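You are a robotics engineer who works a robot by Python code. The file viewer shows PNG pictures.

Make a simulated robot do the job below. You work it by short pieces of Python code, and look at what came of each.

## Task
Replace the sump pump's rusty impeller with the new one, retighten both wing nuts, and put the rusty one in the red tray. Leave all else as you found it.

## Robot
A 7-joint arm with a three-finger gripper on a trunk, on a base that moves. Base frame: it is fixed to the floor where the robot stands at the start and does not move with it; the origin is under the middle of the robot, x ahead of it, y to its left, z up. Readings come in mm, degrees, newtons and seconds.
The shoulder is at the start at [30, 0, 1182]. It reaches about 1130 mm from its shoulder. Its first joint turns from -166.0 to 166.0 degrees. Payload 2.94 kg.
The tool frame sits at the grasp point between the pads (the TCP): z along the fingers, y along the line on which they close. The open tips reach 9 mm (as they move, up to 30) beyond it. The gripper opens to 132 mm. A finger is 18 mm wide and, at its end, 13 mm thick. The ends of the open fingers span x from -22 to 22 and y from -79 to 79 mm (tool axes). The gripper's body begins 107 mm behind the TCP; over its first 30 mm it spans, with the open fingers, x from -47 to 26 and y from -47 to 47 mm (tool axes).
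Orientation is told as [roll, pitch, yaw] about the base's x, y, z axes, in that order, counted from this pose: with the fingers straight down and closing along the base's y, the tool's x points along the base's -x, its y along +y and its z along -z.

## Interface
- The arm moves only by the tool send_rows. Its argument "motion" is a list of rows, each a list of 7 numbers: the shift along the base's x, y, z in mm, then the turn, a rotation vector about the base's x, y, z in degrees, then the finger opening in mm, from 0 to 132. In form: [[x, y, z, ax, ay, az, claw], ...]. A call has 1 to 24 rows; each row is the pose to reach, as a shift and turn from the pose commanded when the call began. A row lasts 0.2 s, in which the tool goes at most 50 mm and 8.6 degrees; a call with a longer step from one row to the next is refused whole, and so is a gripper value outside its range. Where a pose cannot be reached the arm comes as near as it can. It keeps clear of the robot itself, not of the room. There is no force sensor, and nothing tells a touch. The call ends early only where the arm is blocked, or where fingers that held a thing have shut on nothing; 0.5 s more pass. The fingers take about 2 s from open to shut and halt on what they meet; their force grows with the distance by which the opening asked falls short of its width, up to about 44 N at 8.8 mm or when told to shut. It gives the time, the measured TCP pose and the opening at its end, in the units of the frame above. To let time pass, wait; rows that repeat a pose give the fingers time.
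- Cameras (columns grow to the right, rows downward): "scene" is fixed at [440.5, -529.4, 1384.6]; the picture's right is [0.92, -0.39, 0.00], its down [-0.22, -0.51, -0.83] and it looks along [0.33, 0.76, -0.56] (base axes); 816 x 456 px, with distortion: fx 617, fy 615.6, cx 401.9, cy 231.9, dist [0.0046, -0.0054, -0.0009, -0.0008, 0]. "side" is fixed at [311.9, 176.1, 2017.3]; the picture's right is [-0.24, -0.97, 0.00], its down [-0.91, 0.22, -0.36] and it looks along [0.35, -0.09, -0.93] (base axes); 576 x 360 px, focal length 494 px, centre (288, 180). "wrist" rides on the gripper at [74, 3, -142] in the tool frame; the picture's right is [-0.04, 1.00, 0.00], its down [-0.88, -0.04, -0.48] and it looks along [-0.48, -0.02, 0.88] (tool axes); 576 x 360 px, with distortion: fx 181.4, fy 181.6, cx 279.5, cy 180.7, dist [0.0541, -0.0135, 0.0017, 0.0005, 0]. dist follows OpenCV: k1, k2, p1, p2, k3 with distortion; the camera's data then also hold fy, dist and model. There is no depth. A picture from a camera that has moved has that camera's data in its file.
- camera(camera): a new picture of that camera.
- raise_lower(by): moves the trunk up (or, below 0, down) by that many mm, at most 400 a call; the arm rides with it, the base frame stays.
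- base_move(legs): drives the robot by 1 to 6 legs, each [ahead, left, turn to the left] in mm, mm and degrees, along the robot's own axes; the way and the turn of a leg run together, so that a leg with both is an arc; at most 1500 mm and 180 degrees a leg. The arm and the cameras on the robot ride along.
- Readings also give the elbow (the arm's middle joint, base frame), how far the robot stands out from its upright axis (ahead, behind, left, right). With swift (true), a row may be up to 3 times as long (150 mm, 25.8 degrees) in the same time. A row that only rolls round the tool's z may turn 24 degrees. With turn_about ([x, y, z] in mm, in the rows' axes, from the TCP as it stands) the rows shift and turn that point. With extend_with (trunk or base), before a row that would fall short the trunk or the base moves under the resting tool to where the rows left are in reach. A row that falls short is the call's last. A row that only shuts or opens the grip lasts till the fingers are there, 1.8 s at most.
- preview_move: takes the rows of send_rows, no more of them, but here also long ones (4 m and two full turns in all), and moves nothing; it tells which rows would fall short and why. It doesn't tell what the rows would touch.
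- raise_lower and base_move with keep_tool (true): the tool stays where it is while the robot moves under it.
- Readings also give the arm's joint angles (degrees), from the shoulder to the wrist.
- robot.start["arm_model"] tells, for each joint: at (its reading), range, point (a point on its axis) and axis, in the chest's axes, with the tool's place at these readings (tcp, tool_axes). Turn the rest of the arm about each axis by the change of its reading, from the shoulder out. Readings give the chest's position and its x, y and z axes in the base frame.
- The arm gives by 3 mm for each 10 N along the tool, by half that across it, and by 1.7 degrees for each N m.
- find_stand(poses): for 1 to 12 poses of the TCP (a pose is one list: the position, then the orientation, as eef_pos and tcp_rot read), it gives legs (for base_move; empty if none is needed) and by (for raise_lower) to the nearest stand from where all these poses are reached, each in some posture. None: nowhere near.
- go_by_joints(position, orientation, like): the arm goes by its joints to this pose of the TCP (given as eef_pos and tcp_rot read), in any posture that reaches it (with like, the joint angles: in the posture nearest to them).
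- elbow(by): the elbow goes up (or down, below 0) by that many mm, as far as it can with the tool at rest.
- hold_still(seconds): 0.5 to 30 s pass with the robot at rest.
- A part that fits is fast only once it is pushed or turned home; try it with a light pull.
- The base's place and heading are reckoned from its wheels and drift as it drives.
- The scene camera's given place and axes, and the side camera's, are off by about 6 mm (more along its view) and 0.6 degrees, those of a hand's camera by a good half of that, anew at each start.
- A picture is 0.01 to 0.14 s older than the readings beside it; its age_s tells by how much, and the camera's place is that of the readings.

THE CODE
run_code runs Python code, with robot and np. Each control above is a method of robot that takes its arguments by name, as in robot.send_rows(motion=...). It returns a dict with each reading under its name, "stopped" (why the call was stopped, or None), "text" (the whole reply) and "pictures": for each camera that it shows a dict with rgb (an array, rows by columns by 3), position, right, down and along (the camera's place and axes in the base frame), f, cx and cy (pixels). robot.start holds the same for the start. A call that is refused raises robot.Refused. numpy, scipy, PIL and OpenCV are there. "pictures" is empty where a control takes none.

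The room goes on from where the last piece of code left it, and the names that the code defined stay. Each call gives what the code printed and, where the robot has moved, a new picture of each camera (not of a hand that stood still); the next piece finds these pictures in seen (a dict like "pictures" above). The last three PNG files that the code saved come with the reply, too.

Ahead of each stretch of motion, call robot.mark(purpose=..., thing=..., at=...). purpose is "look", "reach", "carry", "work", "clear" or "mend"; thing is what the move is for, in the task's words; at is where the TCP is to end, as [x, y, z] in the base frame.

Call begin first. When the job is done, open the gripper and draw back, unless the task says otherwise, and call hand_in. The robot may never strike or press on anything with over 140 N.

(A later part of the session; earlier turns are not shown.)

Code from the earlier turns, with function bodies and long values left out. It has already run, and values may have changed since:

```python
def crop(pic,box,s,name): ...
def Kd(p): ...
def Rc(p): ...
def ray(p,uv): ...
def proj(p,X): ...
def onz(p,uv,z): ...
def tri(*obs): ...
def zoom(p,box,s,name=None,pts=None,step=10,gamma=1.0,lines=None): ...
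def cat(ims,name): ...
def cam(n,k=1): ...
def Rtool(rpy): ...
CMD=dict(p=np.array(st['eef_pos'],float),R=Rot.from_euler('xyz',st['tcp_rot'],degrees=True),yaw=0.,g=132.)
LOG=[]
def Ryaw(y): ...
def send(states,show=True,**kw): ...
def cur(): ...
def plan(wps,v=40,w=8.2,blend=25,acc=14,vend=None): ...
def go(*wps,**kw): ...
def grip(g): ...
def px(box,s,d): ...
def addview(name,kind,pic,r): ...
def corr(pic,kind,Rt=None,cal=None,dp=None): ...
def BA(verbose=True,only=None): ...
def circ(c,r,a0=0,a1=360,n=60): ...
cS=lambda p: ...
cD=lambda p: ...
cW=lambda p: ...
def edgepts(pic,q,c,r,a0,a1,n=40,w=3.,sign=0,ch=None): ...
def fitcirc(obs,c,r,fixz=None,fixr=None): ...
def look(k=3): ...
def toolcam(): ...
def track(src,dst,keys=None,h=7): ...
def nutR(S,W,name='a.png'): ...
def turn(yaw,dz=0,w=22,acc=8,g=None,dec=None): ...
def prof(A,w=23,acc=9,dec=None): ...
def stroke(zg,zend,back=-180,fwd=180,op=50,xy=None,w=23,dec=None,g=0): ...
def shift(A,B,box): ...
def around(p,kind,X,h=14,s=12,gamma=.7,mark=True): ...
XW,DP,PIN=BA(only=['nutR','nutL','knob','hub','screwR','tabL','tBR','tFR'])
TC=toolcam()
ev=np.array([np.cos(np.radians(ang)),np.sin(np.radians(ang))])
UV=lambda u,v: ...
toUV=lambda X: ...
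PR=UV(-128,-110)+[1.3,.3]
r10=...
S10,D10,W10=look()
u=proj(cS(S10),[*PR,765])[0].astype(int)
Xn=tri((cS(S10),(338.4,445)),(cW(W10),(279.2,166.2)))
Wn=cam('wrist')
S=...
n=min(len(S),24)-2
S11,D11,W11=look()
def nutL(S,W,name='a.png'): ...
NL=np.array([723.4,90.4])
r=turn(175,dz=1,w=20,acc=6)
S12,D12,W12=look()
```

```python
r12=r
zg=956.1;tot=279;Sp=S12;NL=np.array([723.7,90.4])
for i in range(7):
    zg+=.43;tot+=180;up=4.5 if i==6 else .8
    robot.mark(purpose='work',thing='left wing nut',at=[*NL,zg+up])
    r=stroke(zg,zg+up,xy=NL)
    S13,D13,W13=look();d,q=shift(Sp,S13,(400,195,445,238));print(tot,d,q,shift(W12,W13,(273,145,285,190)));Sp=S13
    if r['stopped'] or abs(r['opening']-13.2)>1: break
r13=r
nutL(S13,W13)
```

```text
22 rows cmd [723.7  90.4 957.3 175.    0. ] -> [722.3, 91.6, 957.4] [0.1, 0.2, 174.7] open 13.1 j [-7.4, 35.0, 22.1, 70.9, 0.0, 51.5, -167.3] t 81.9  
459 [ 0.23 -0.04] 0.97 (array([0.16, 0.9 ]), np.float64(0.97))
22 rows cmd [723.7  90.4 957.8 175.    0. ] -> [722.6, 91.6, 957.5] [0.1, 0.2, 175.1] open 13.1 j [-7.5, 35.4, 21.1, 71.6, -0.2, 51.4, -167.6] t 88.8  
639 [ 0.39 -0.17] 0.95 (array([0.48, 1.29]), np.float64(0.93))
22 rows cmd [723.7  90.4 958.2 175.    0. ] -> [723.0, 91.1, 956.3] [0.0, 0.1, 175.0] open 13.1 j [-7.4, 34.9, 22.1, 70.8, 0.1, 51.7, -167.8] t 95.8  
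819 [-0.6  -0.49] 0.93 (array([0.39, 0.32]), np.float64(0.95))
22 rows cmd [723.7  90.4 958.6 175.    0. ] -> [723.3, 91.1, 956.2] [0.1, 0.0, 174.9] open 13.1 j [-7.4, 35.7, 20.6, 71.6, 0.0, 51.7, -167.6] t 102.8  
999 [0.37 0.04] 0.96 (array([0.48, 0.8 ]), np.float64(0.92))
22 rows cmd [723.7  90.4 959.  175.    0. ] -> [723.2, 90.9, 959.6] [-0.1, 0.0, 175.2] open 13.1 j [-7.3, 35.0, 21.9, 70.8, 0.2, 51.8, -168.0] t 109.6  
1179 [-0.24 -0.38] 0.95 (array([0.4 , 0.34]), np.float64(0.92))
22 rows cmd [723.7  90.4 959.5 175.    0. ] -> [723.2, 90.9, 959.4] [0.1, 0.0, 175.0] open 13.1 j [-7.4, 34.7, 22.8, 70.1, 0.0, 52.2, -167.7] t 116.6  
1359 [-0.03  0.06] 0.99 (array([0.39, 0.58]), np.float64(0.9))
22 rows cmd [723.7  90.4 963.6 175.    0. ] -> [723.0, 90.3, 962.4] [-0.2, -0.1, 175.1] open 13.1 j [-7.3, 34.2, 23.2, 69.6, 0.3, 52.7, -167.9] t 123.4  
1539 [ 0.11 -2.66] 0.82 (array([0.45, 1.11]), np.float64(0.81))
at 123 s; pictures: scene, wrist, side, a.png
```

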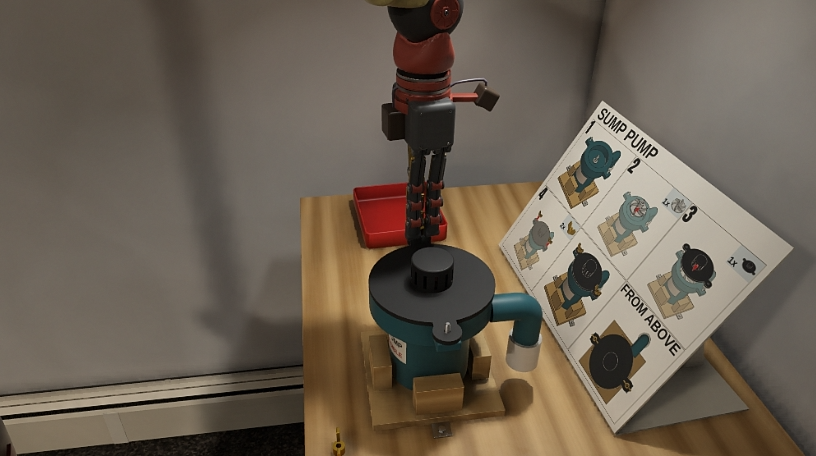

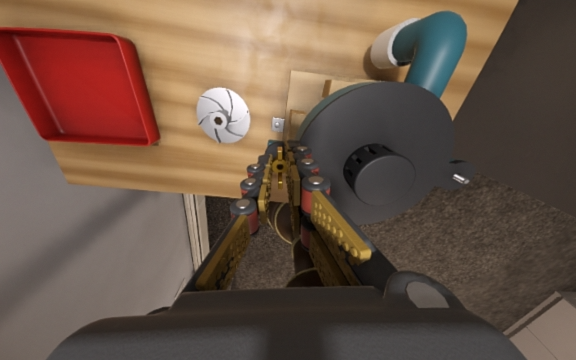

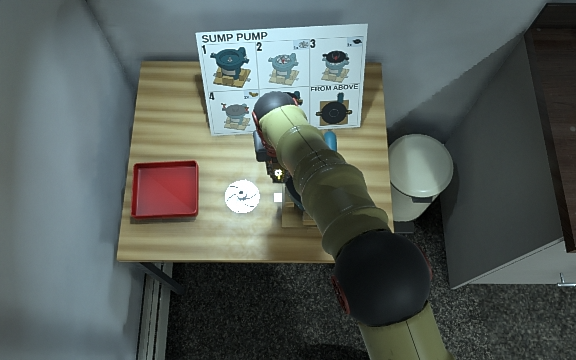

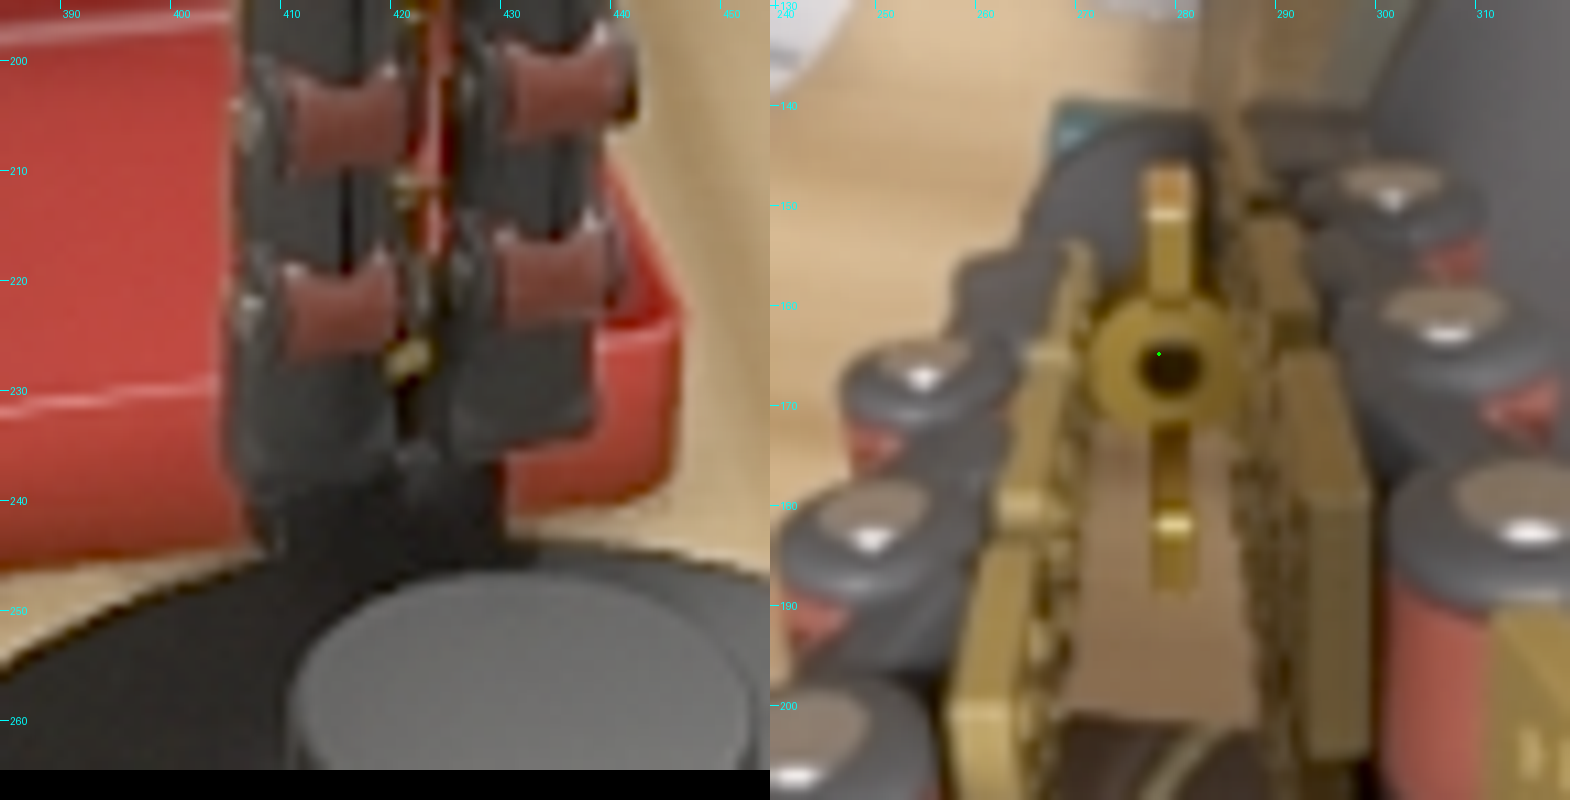

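```python
def spread(S,y0,y1,i0=0,i1=None):
    i1=len(S) if i1 is None else i1
    n=i1-i0;w=np.ones(n)
    if abs(y1-y0)/(n-1)<8.5: w[0]=w[-1]=.5
    c=np.cumsum(w)/w.sum()
    for i,s in enumerate(S): s[3]=y0 if i<i0 else (y1 if i>=i1 else y0+(y1-y0)*c[i-i0])
    assert abs(y1-y0)/w.sum()<8.58,(abs(y1-y0)/w.sum(),len(S))
    return S
PL=UV(-130,80)+[1,.2];print(PL)
robot.mark(purpose='carry',thing='left wing nut',at=[*PL,789])
y=175
S=plan([[*NL,992,y,0],[*PL,985,y,0],[*PL,789,y,0]],v=32,acc=9,vend=6,blend=60)
r14=send(spread(S,175,75.7,2,len(S)-4))
S14,D14,W14=look()
u=proj(cS(S14),[*PL,765])[0].astype(int);print(u)
cat([zoom(S14,(u[0]-40,u[1]-50,u[0]+40,u[1]+30),10,gamma=.6),zoom(W14,(240,130,320,210),10,gamma=.7,pts=proj(TC,[0,0,22]))],'a.png')
```

```text
[595.21 109.52]
Traceback (most recent call last):
  File "code29", line 14, in <module>
    r14=send(spread(S,175,75.7,2,len(S)-4))
             ~~~~~~^^^^^^^^^^^^^^^^^^^^^^^
  File "code29", line 8, in spread
    assert abs(y1-y0)/w.sum()<8.58,(abs(y1-y0)/w.sum(),len(S))
           ^^^^^^^^^^^^^^^^^^^^^^^
AssertionError: (np.float64(11.033333333333333), 15)
at 123 s; pictures: none, as the robot has not moved
```

```python
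def route(wps,yaw,g=None,i0=0,tail=2,v=40,**kw):
    """positions wps; yaw spread over the way; slows down until the turn fits"""
    y0=CMD['yaw'];g=CMD['g'] if g is None else g
    while True:
        S=plan([[*p,y0,g] for p in wps],v=v,**kw)
        for s in S: s[4]=g
        if len(S)-i0-tail>0 and abs(yaw-y0)/(len(S)-i0-tail)<8.5: break
        v-=.5
    return spread(S,y0,yaw,i0,len(S)-tail)
def run(S):
    k=-(-len(S)//24); m=-(-len(S)//k)
    for i in range(0,len(S),m):
        r=send(S[i:i+m])
        if r['stopped']: break
    return r
robot.mark(purpose='carry',thing='left wing nut',at=[*PL,789])
r14=run(route([[*NL,994],[*PL,985],[*PL,789]],75.7,i0=2,tail=4,acc=9,vend=6,blend=60))
S14,D14,W14=look()
u=proj(cS(S14),[*PL,765])[0].astype(int);print(u)
cat([zoom(S14,(u[0]-40,u[1]-50,u[0]+40,u[1]+30),10,gamma=.6),zoom(W14,(240,130,320,210),10,gamma=.7,pts=proj(TC,[0,0,22]))],'a.png')
```

```text
18 rows cmd [595.2 109.5 789.   75.7   0. ] -> [593.3, 110.7, 791.0] [0.1, 0.0, 75.7] open 13.1 j [-10.9, 32.1, 37.5, 83.2, 0.3, 27.0, -65.0] t 127.3  
[330 338]
at 127 s; pictures: scene, wrist, side, a.png
```

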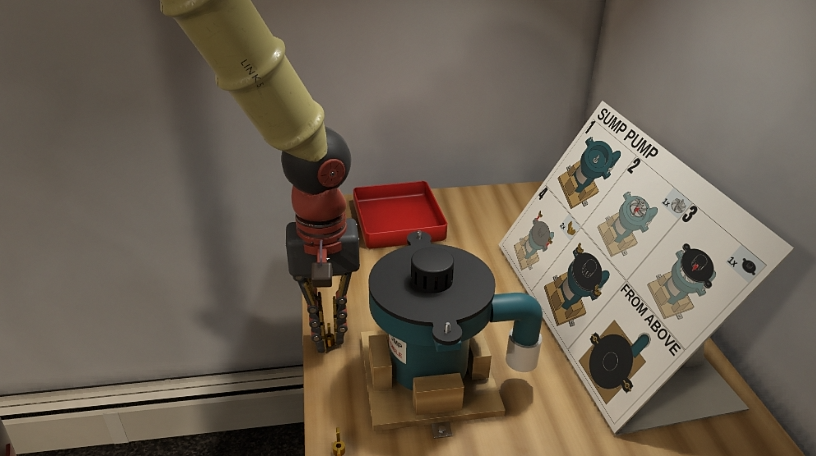

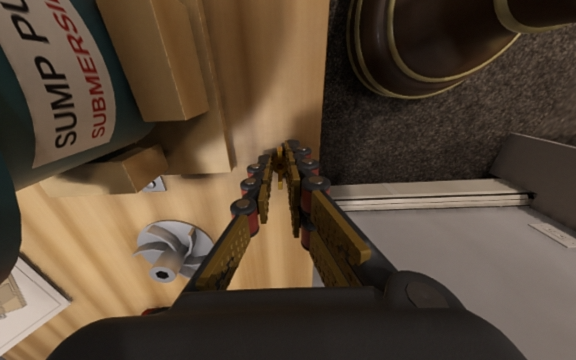

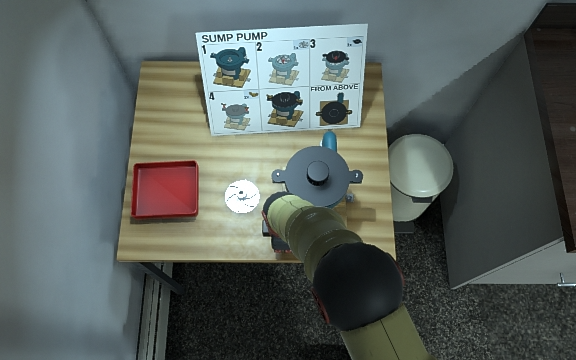

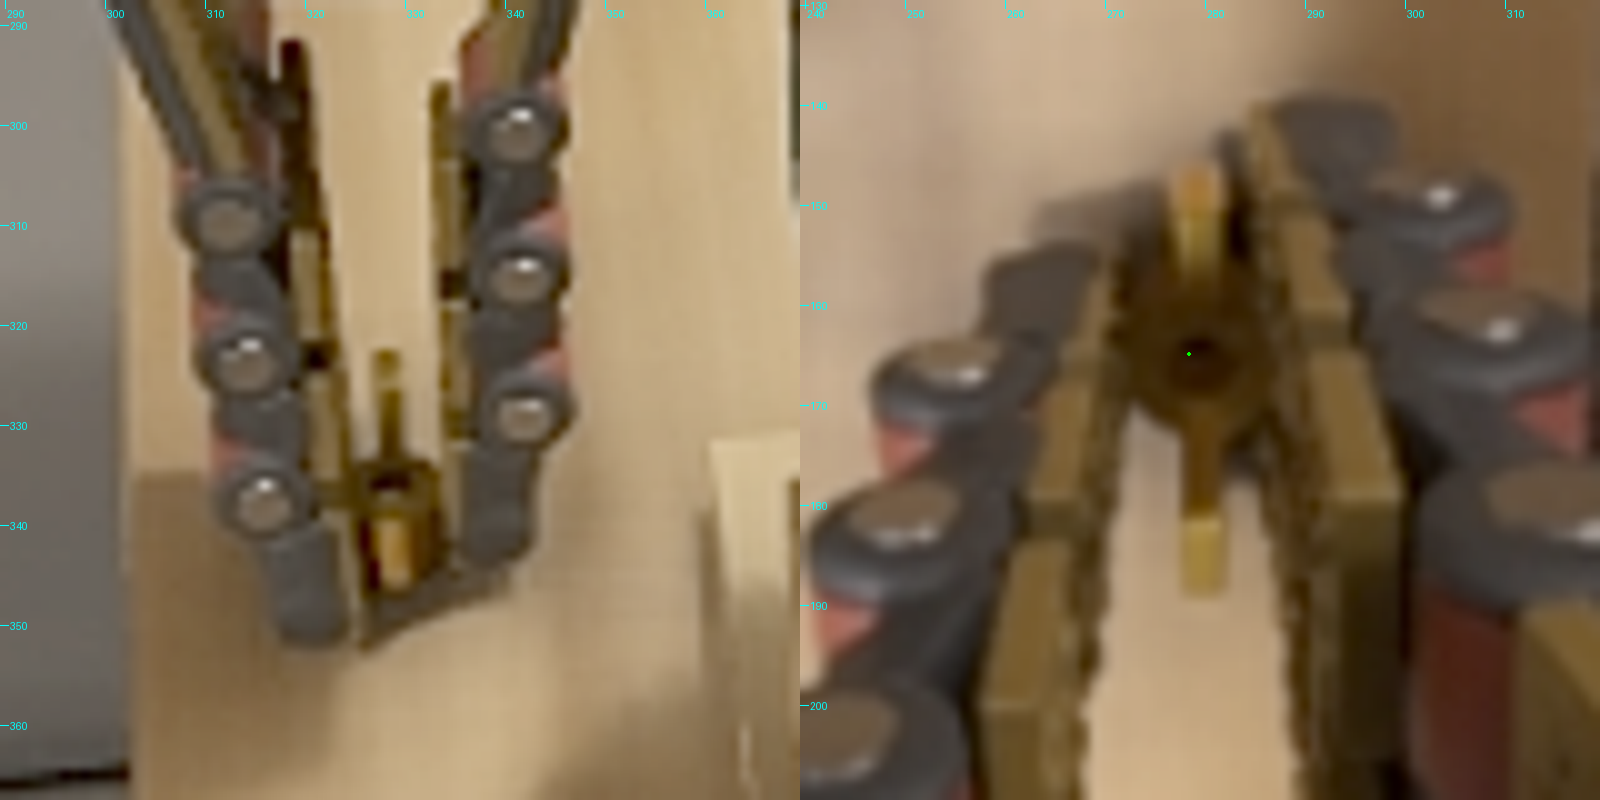

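```python
robot.mark(purpose='clear',thing='left wing nut',at=[*PL,820])
send([[*PL,789,75.7,34],[*PL,799,75.7,34],[*PL,820,75.7,34]])
WnL=cam('wrist');rnL=LOG[-1]
KC=np.array([701.1,.1])
robot.mark(purpose='reach',thing='pump cover',at=[*KC,958])
r15=run(route([[*PL,1005],[*KC,1005],[*KC,958]],75.7,g=72,acc=14,vend=6,blend=35))
S15,D15,W15=look()
cat([zoom(S15,(370,200,500,360),6,gamma=.6),zoom(W15,(200,0,360,260),4,gamma=.7,lines=[proj(TC,circ([0,0,4.7],25))])],'a.png')
cat([zoom(S15,(300,310,360,360),12,gamma=.6),zoom(WnL,(240,120,320,200),10,gamma=.7)],'b.png')
```

```text
3 rows cmd [595.2 109.5 820.   75.7  34. ] -> [591.9, 109.6, 820.8] [0.0, 0.0, 75.8] open 34.0 j [-11.0, 28.9, 36.7, 85.0, 0.1, 29.0, -64.9] t 129.0  
14 rows cmd [701.1   0.1 958.   75.7  72. ] -> [700.0, 0.8, 959.2] [0.0, 0.0, 75.7] open 72.0 j [0.1, 30.1, 25.8, 74.3, 0.0, 49.4, -75.8] t 132.3
at 132 s; pictures: scene, wrist, side, a.png, b.png
```

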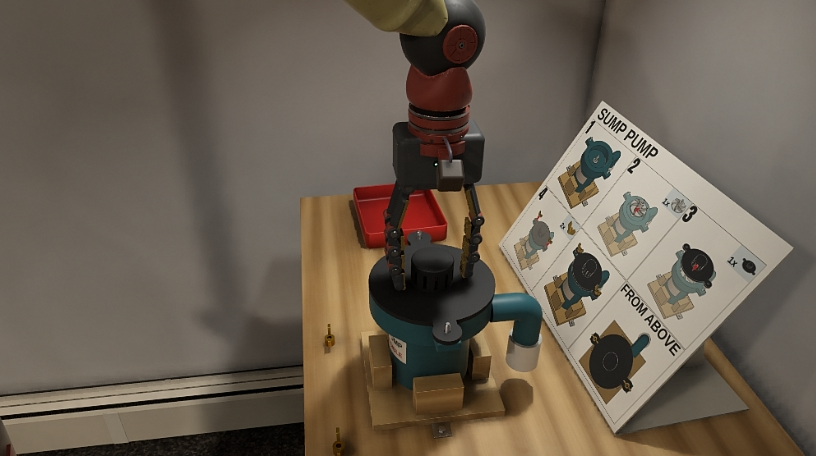

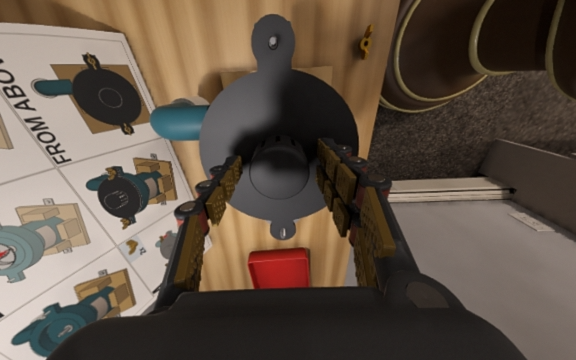

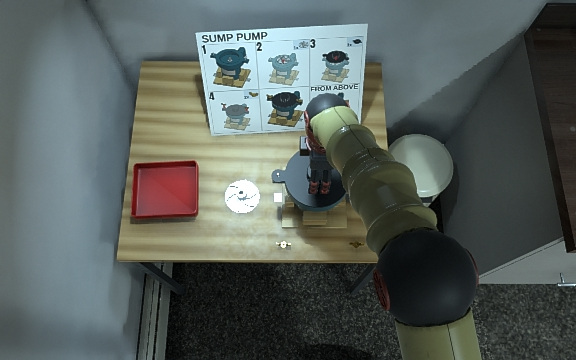

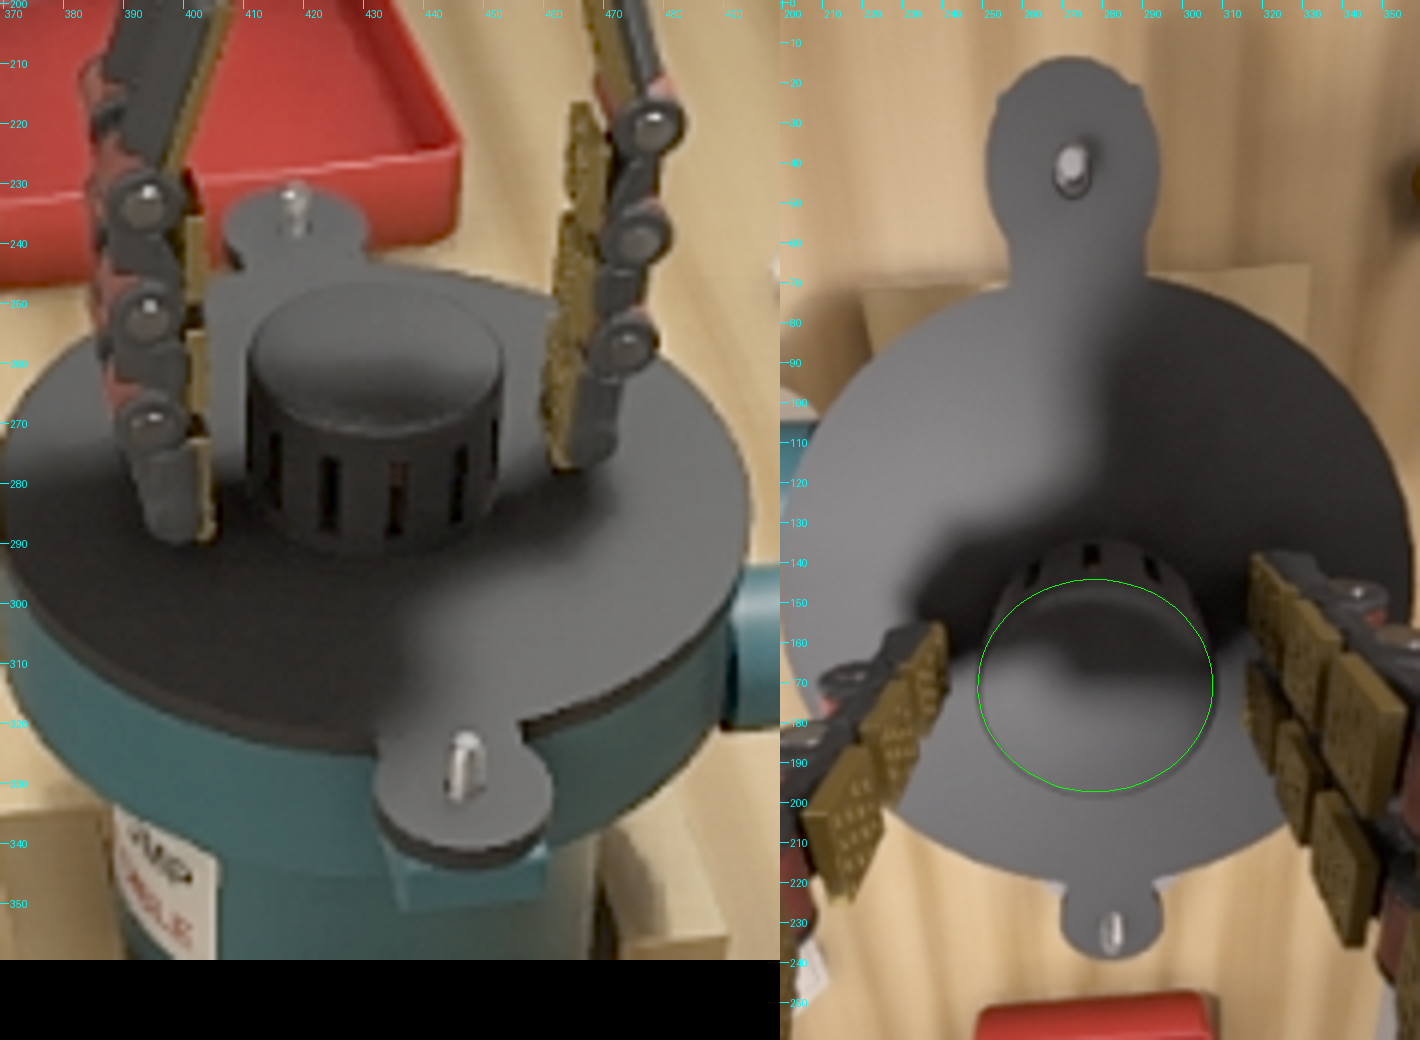

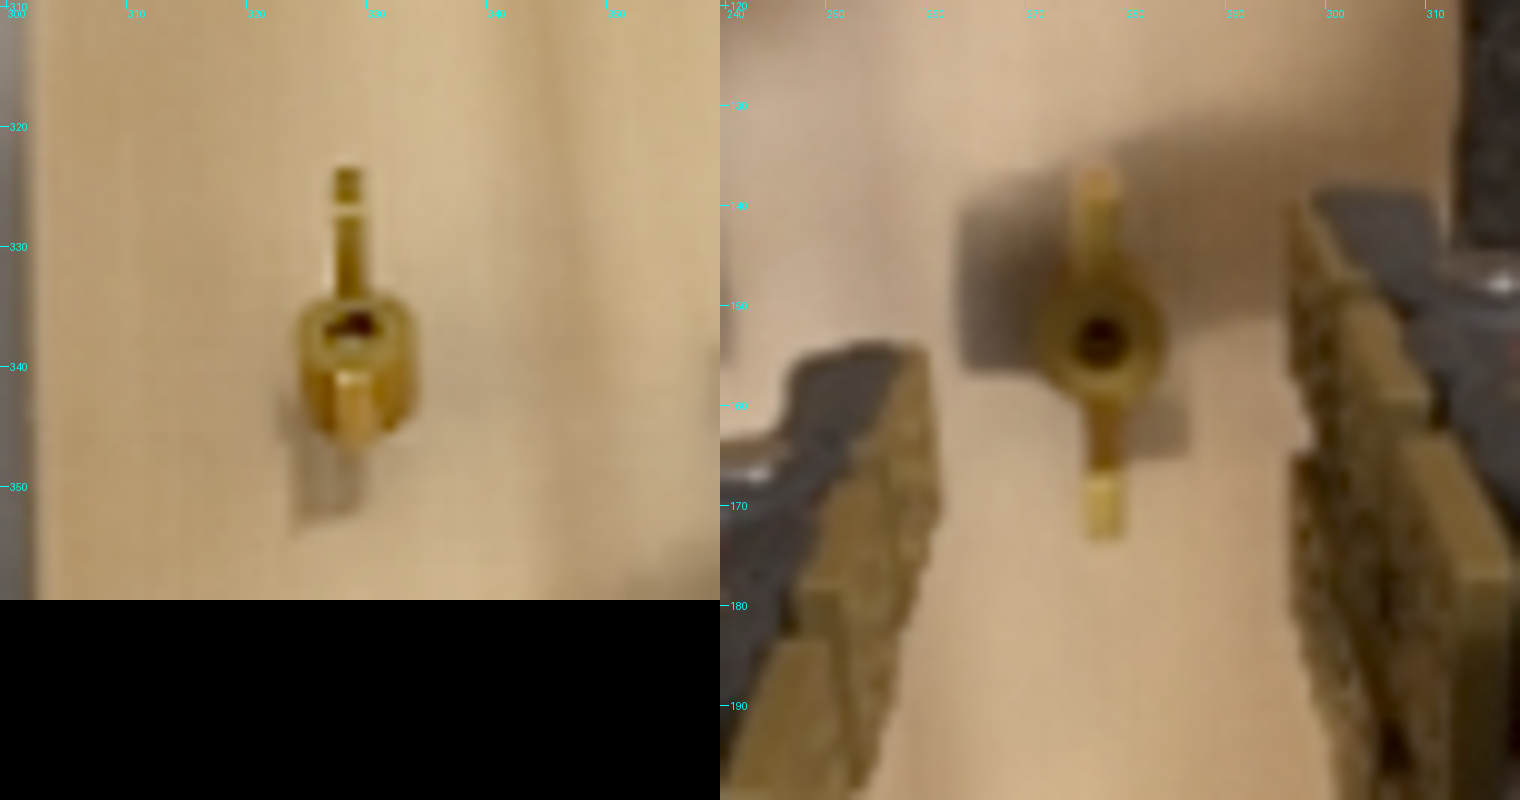

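```python
r16=grip(0)
S16,D16,W16=look(4)
robot.mark(purpose='carry',thing='pump cover',at=[*KC,1005])
r17=send([[*KC,958+d,75.7,0] for d in(2,5,9,14,20,28,38,47)])
S17,D17,W17=look(4)
cat([zoom(S17,(360,170,510,360),6,gamma=.6),zoom(W16,(200,0,360,260),4,gamma=.7),zoom(W17,(200,0,360,260),4,gamma=.7)],'a.png')
```

```text
1 rows cmd [701.1   0.1 958.   75.7   0. ] -> [699.7, 1.1, 959.5] [-0.1, -0.1, 75.7] open 50.8 j [0.1, 31.3, 23.1, 76.3, 0.2, 48.8, -75.9] t 134.1  
8 rows cmd [ 701.1    0.1 1005.    75.7    0. ] -> [698.7, 3.0, 1005.9] [0.0, -0.1, 75.7] open 50.8 j [0.0, 28.5, 21.4, 76.5, 0.2, 53.2, -75.8] t 136.1
at 136 s; pictures: scene, wrist, side
```

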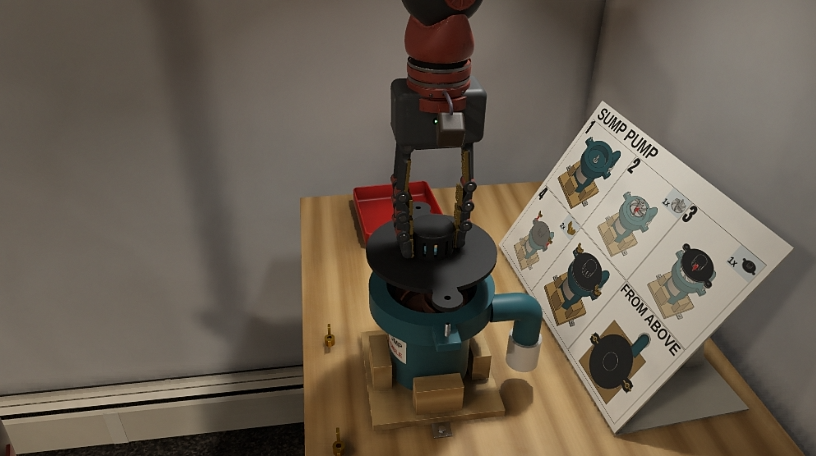

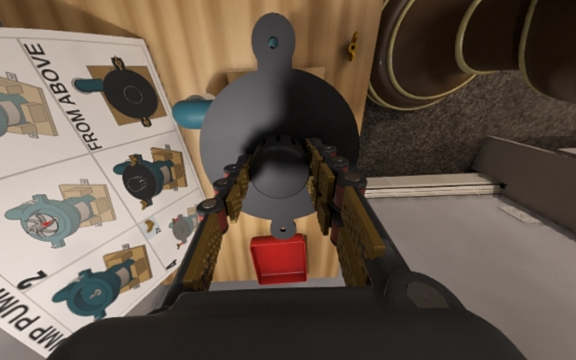

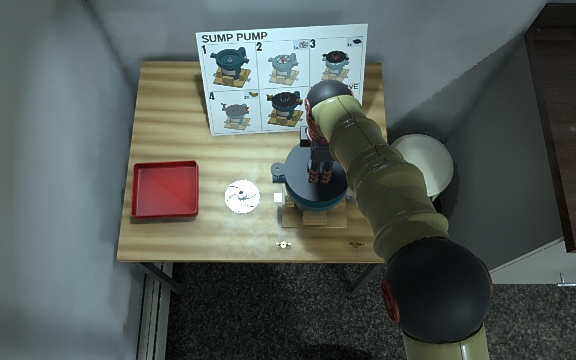

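View /workdir/runs/start0/a.png

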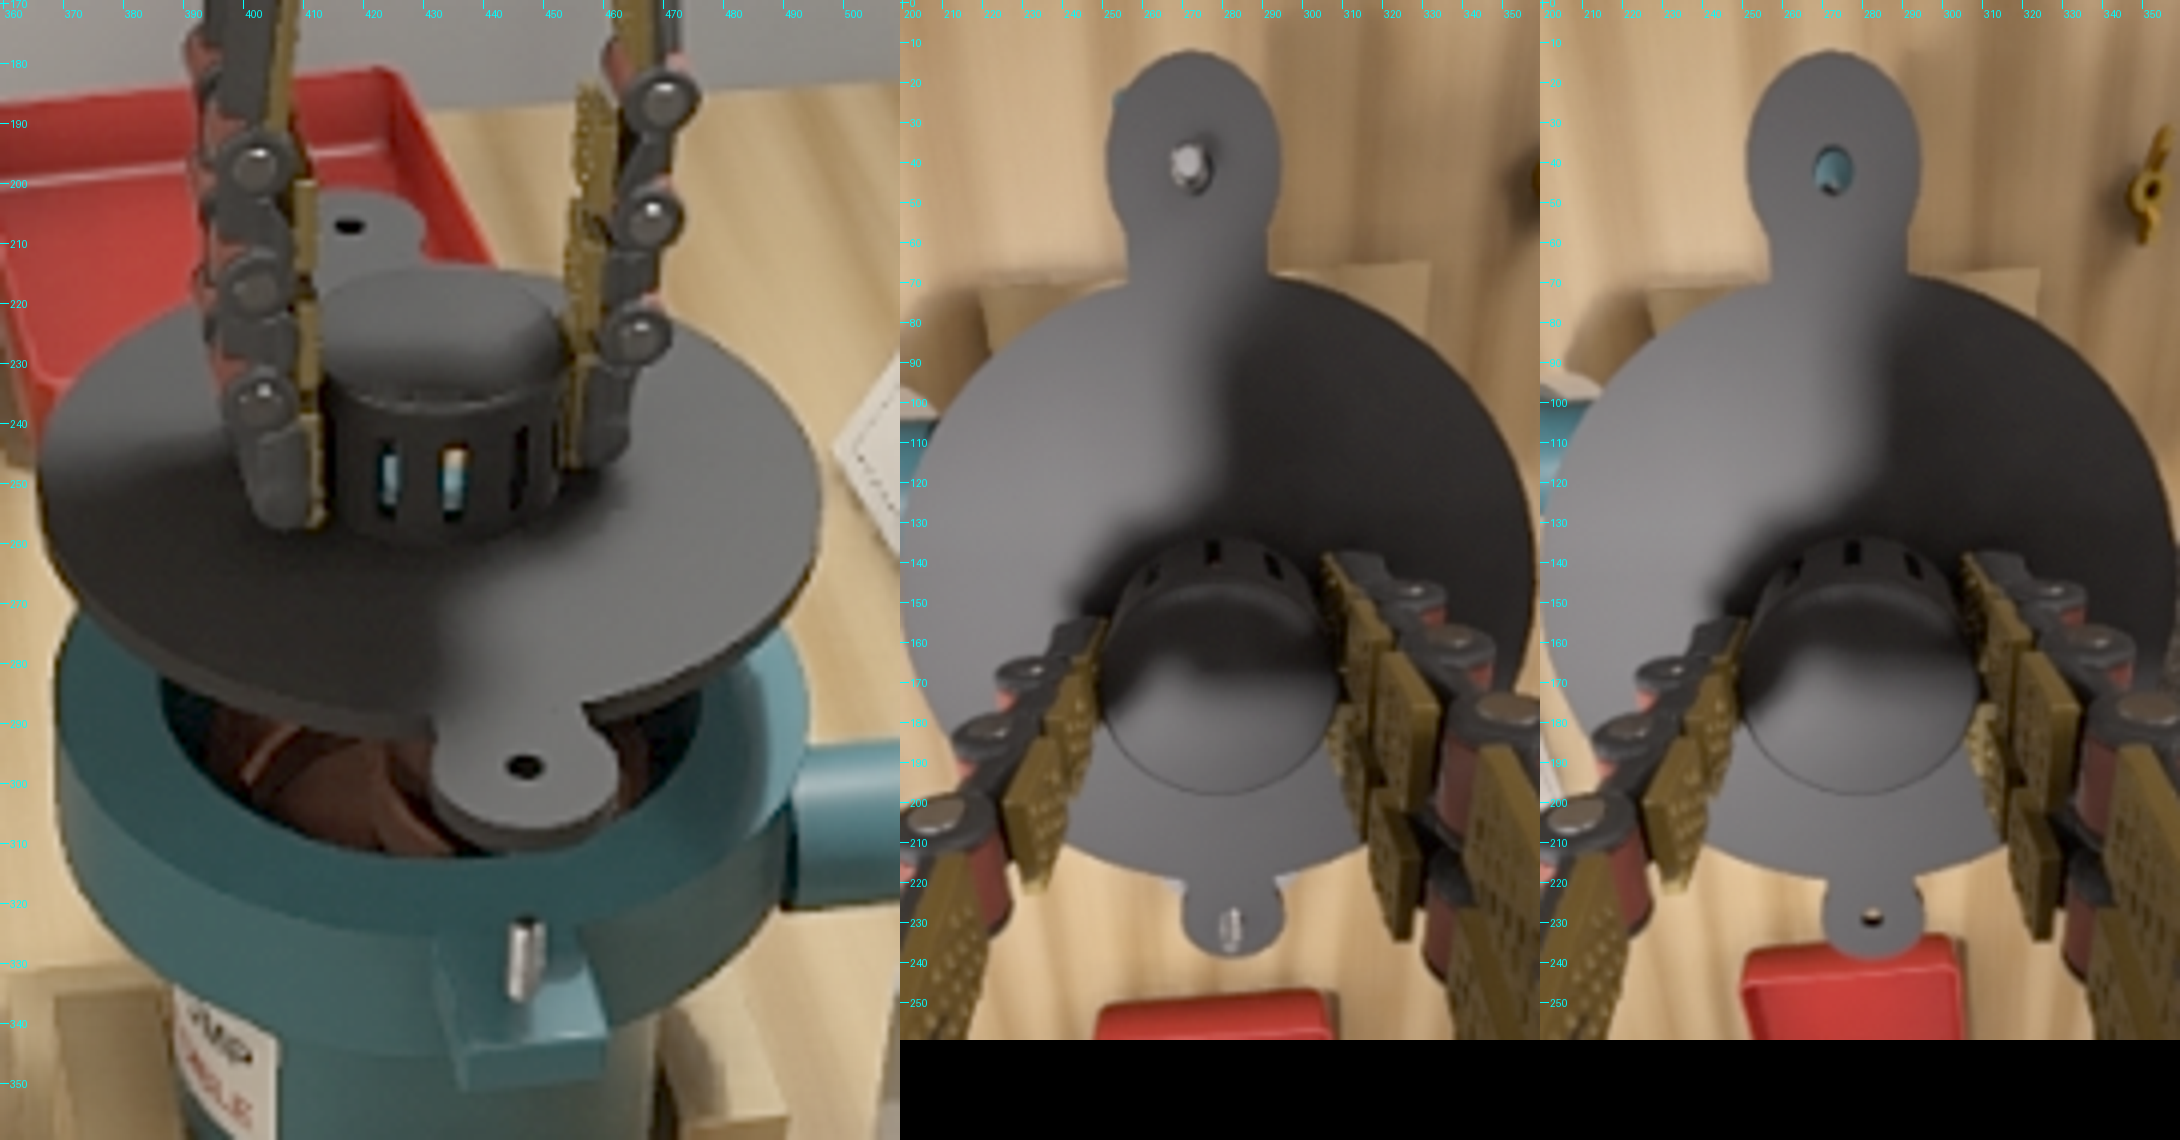

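```python
PC=UV(-122,238);print(PC)
L=[circ([*PC,760],78),circ([*(PC+93*ev),760],16),circ([*(PC-93*ev),760],16)]
zoom(D17,(110,140,400,290),5,'c1.png',lines=[proj(cD(D17),l) for l in L],step=20)
zoom(W13,(0,0,300,260),4,'c2.png',lines=[proj(cW(W13),l) for l in L],step=20)
```

```text
[640.85 260.49]
at 136 s; pictures: c1.png, c2.png
```

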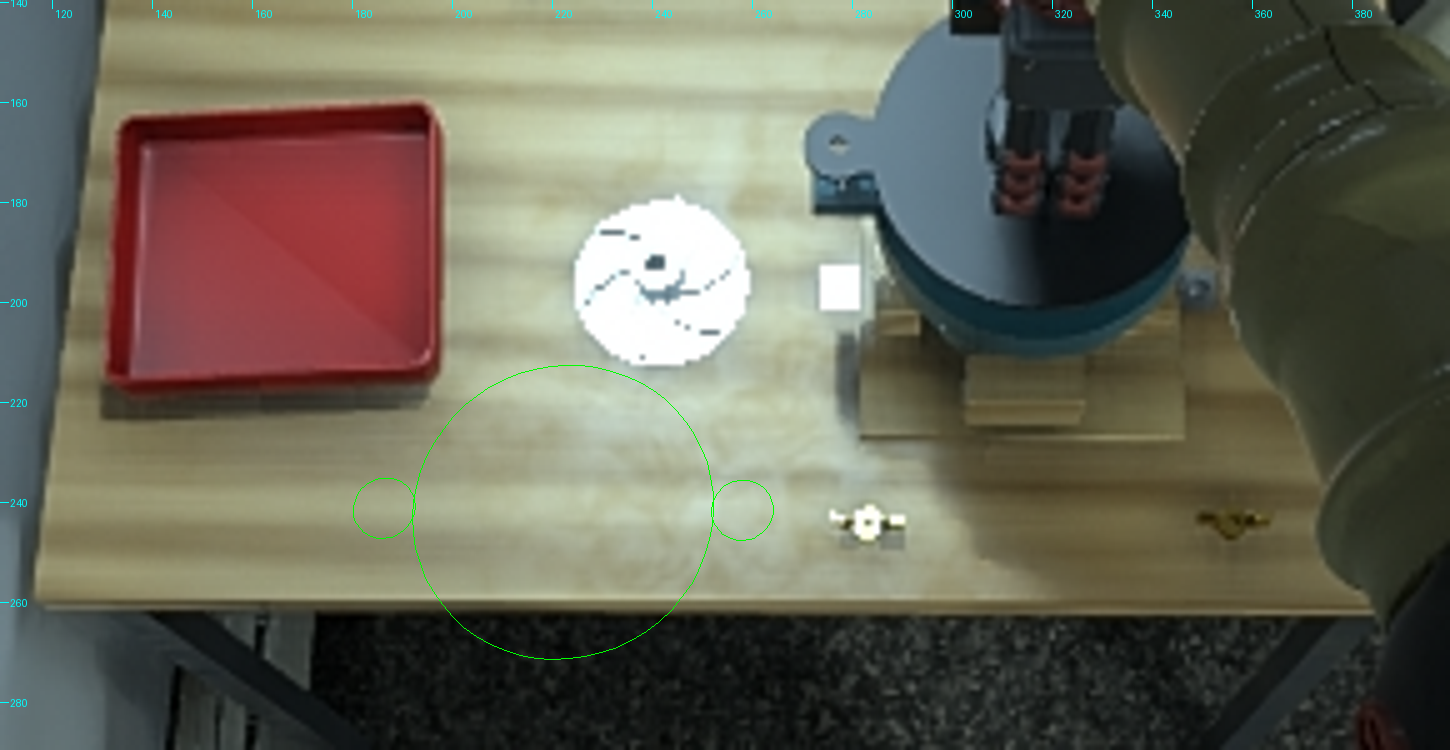

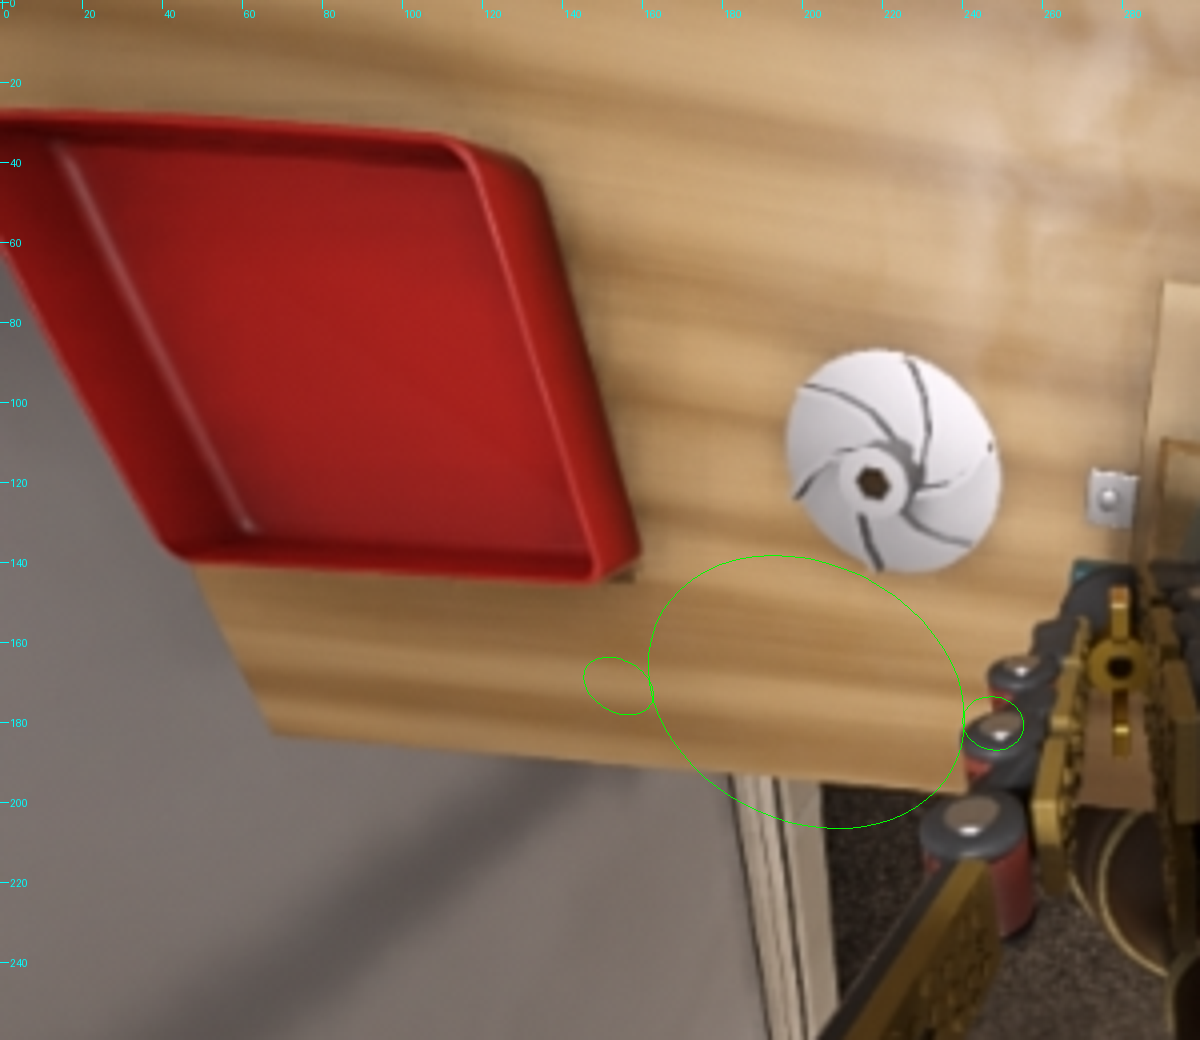

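```python
PC=UV(-125,238)+[.8,0]
robot.mark(purpose='carry',thing='pump cover',at=[*PC,796.5])
r18=run(route([[*PC,1000],[*PC,796.5]],75.7,acc=12,vend=6,blend=70))
S18,D18,W18=look()
print(shift(W17,W18,(255,25,290,60)))
u=proj(cS(S18),[*PC,765])[0].astype(int)
zoom(S18,(u[0]-60,u[1]-60,u[0]+60,u[1]+50),8,'a.png',gamma=.6)
```

```text
16 rows cmd [638.7 261.2 796.5  75.7   0. ] -> [638.0, 261.8, 799.8] [-0.1, -0.1, 75.7] open 50.8 j [-23.2, 42.4, 28.9, 72.4, 0.2, 35.9, -52.6] t 139.7  
(array([ 0.4, -0. ]), np.float64(0.38))
at 140 s; pictures: scene, wrist, side, a.png
```

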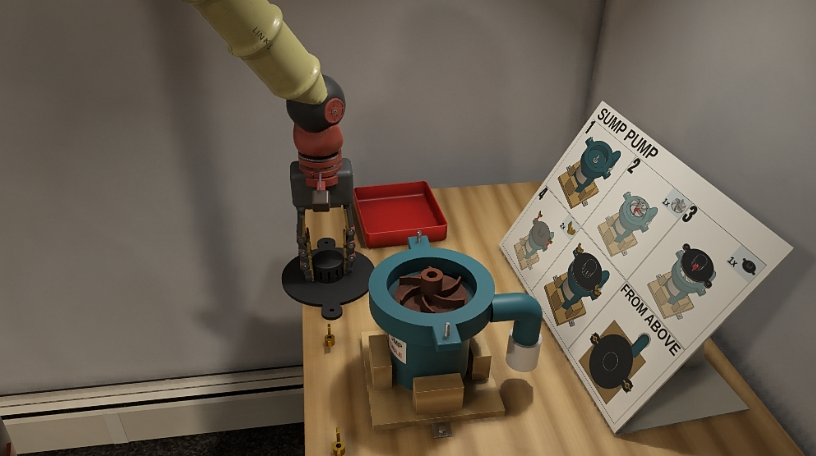

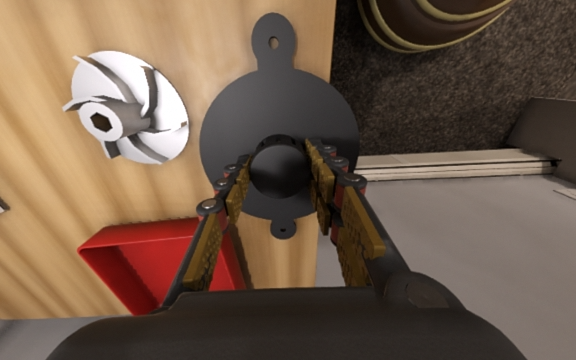

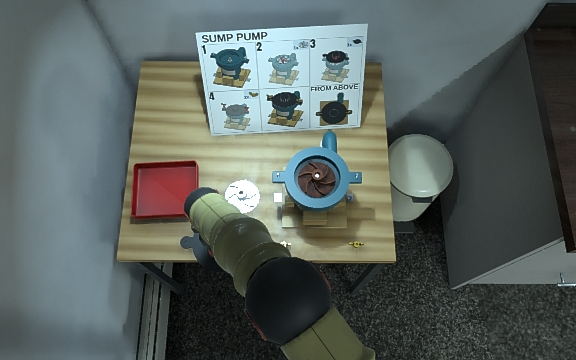

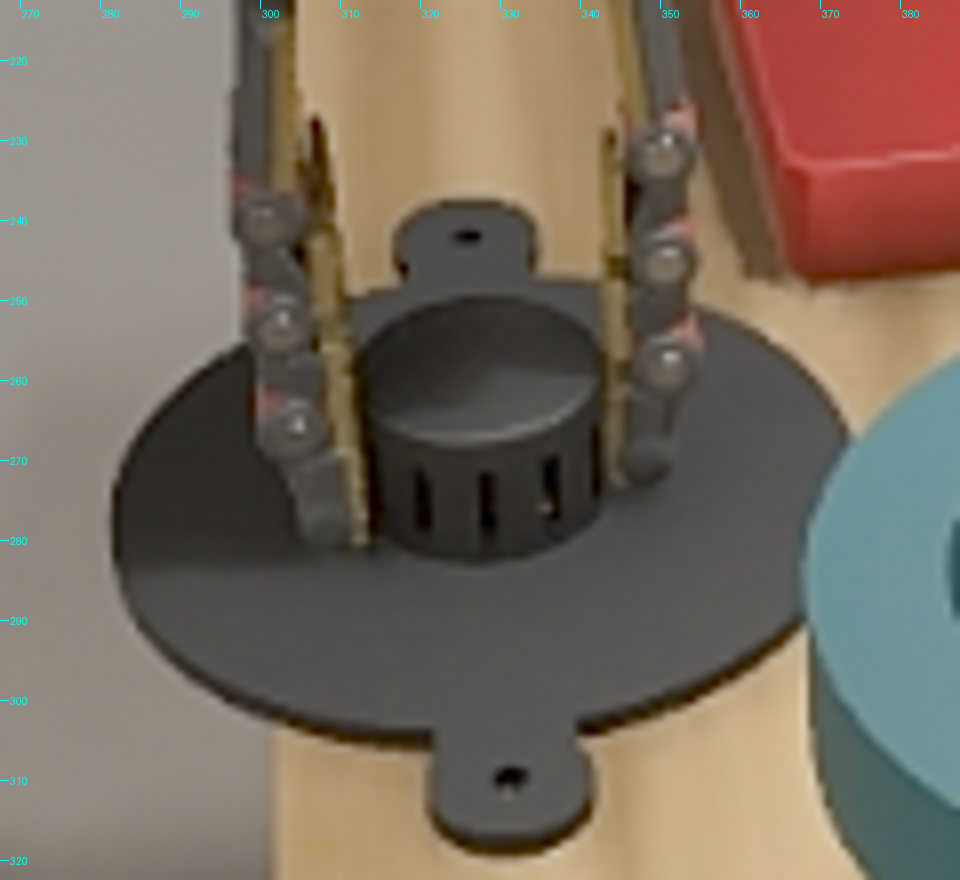

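```python
S18=cam('scene',6);D18=cam('side',6)
zoom(S18,(380,225,485,345),10,'a.png',gamma=.6)
cat([zoom(D18,(295,152,341,200),18,gamma=.7),zoom(W18,(55,42,195,172),7,gamma=1.3)],'b.png')
zoom(W14,(125,205,225,295),10,'c.png',gamma=.8)
```

```text
at 140 s; pictures: a.png, b.png, c.png
```

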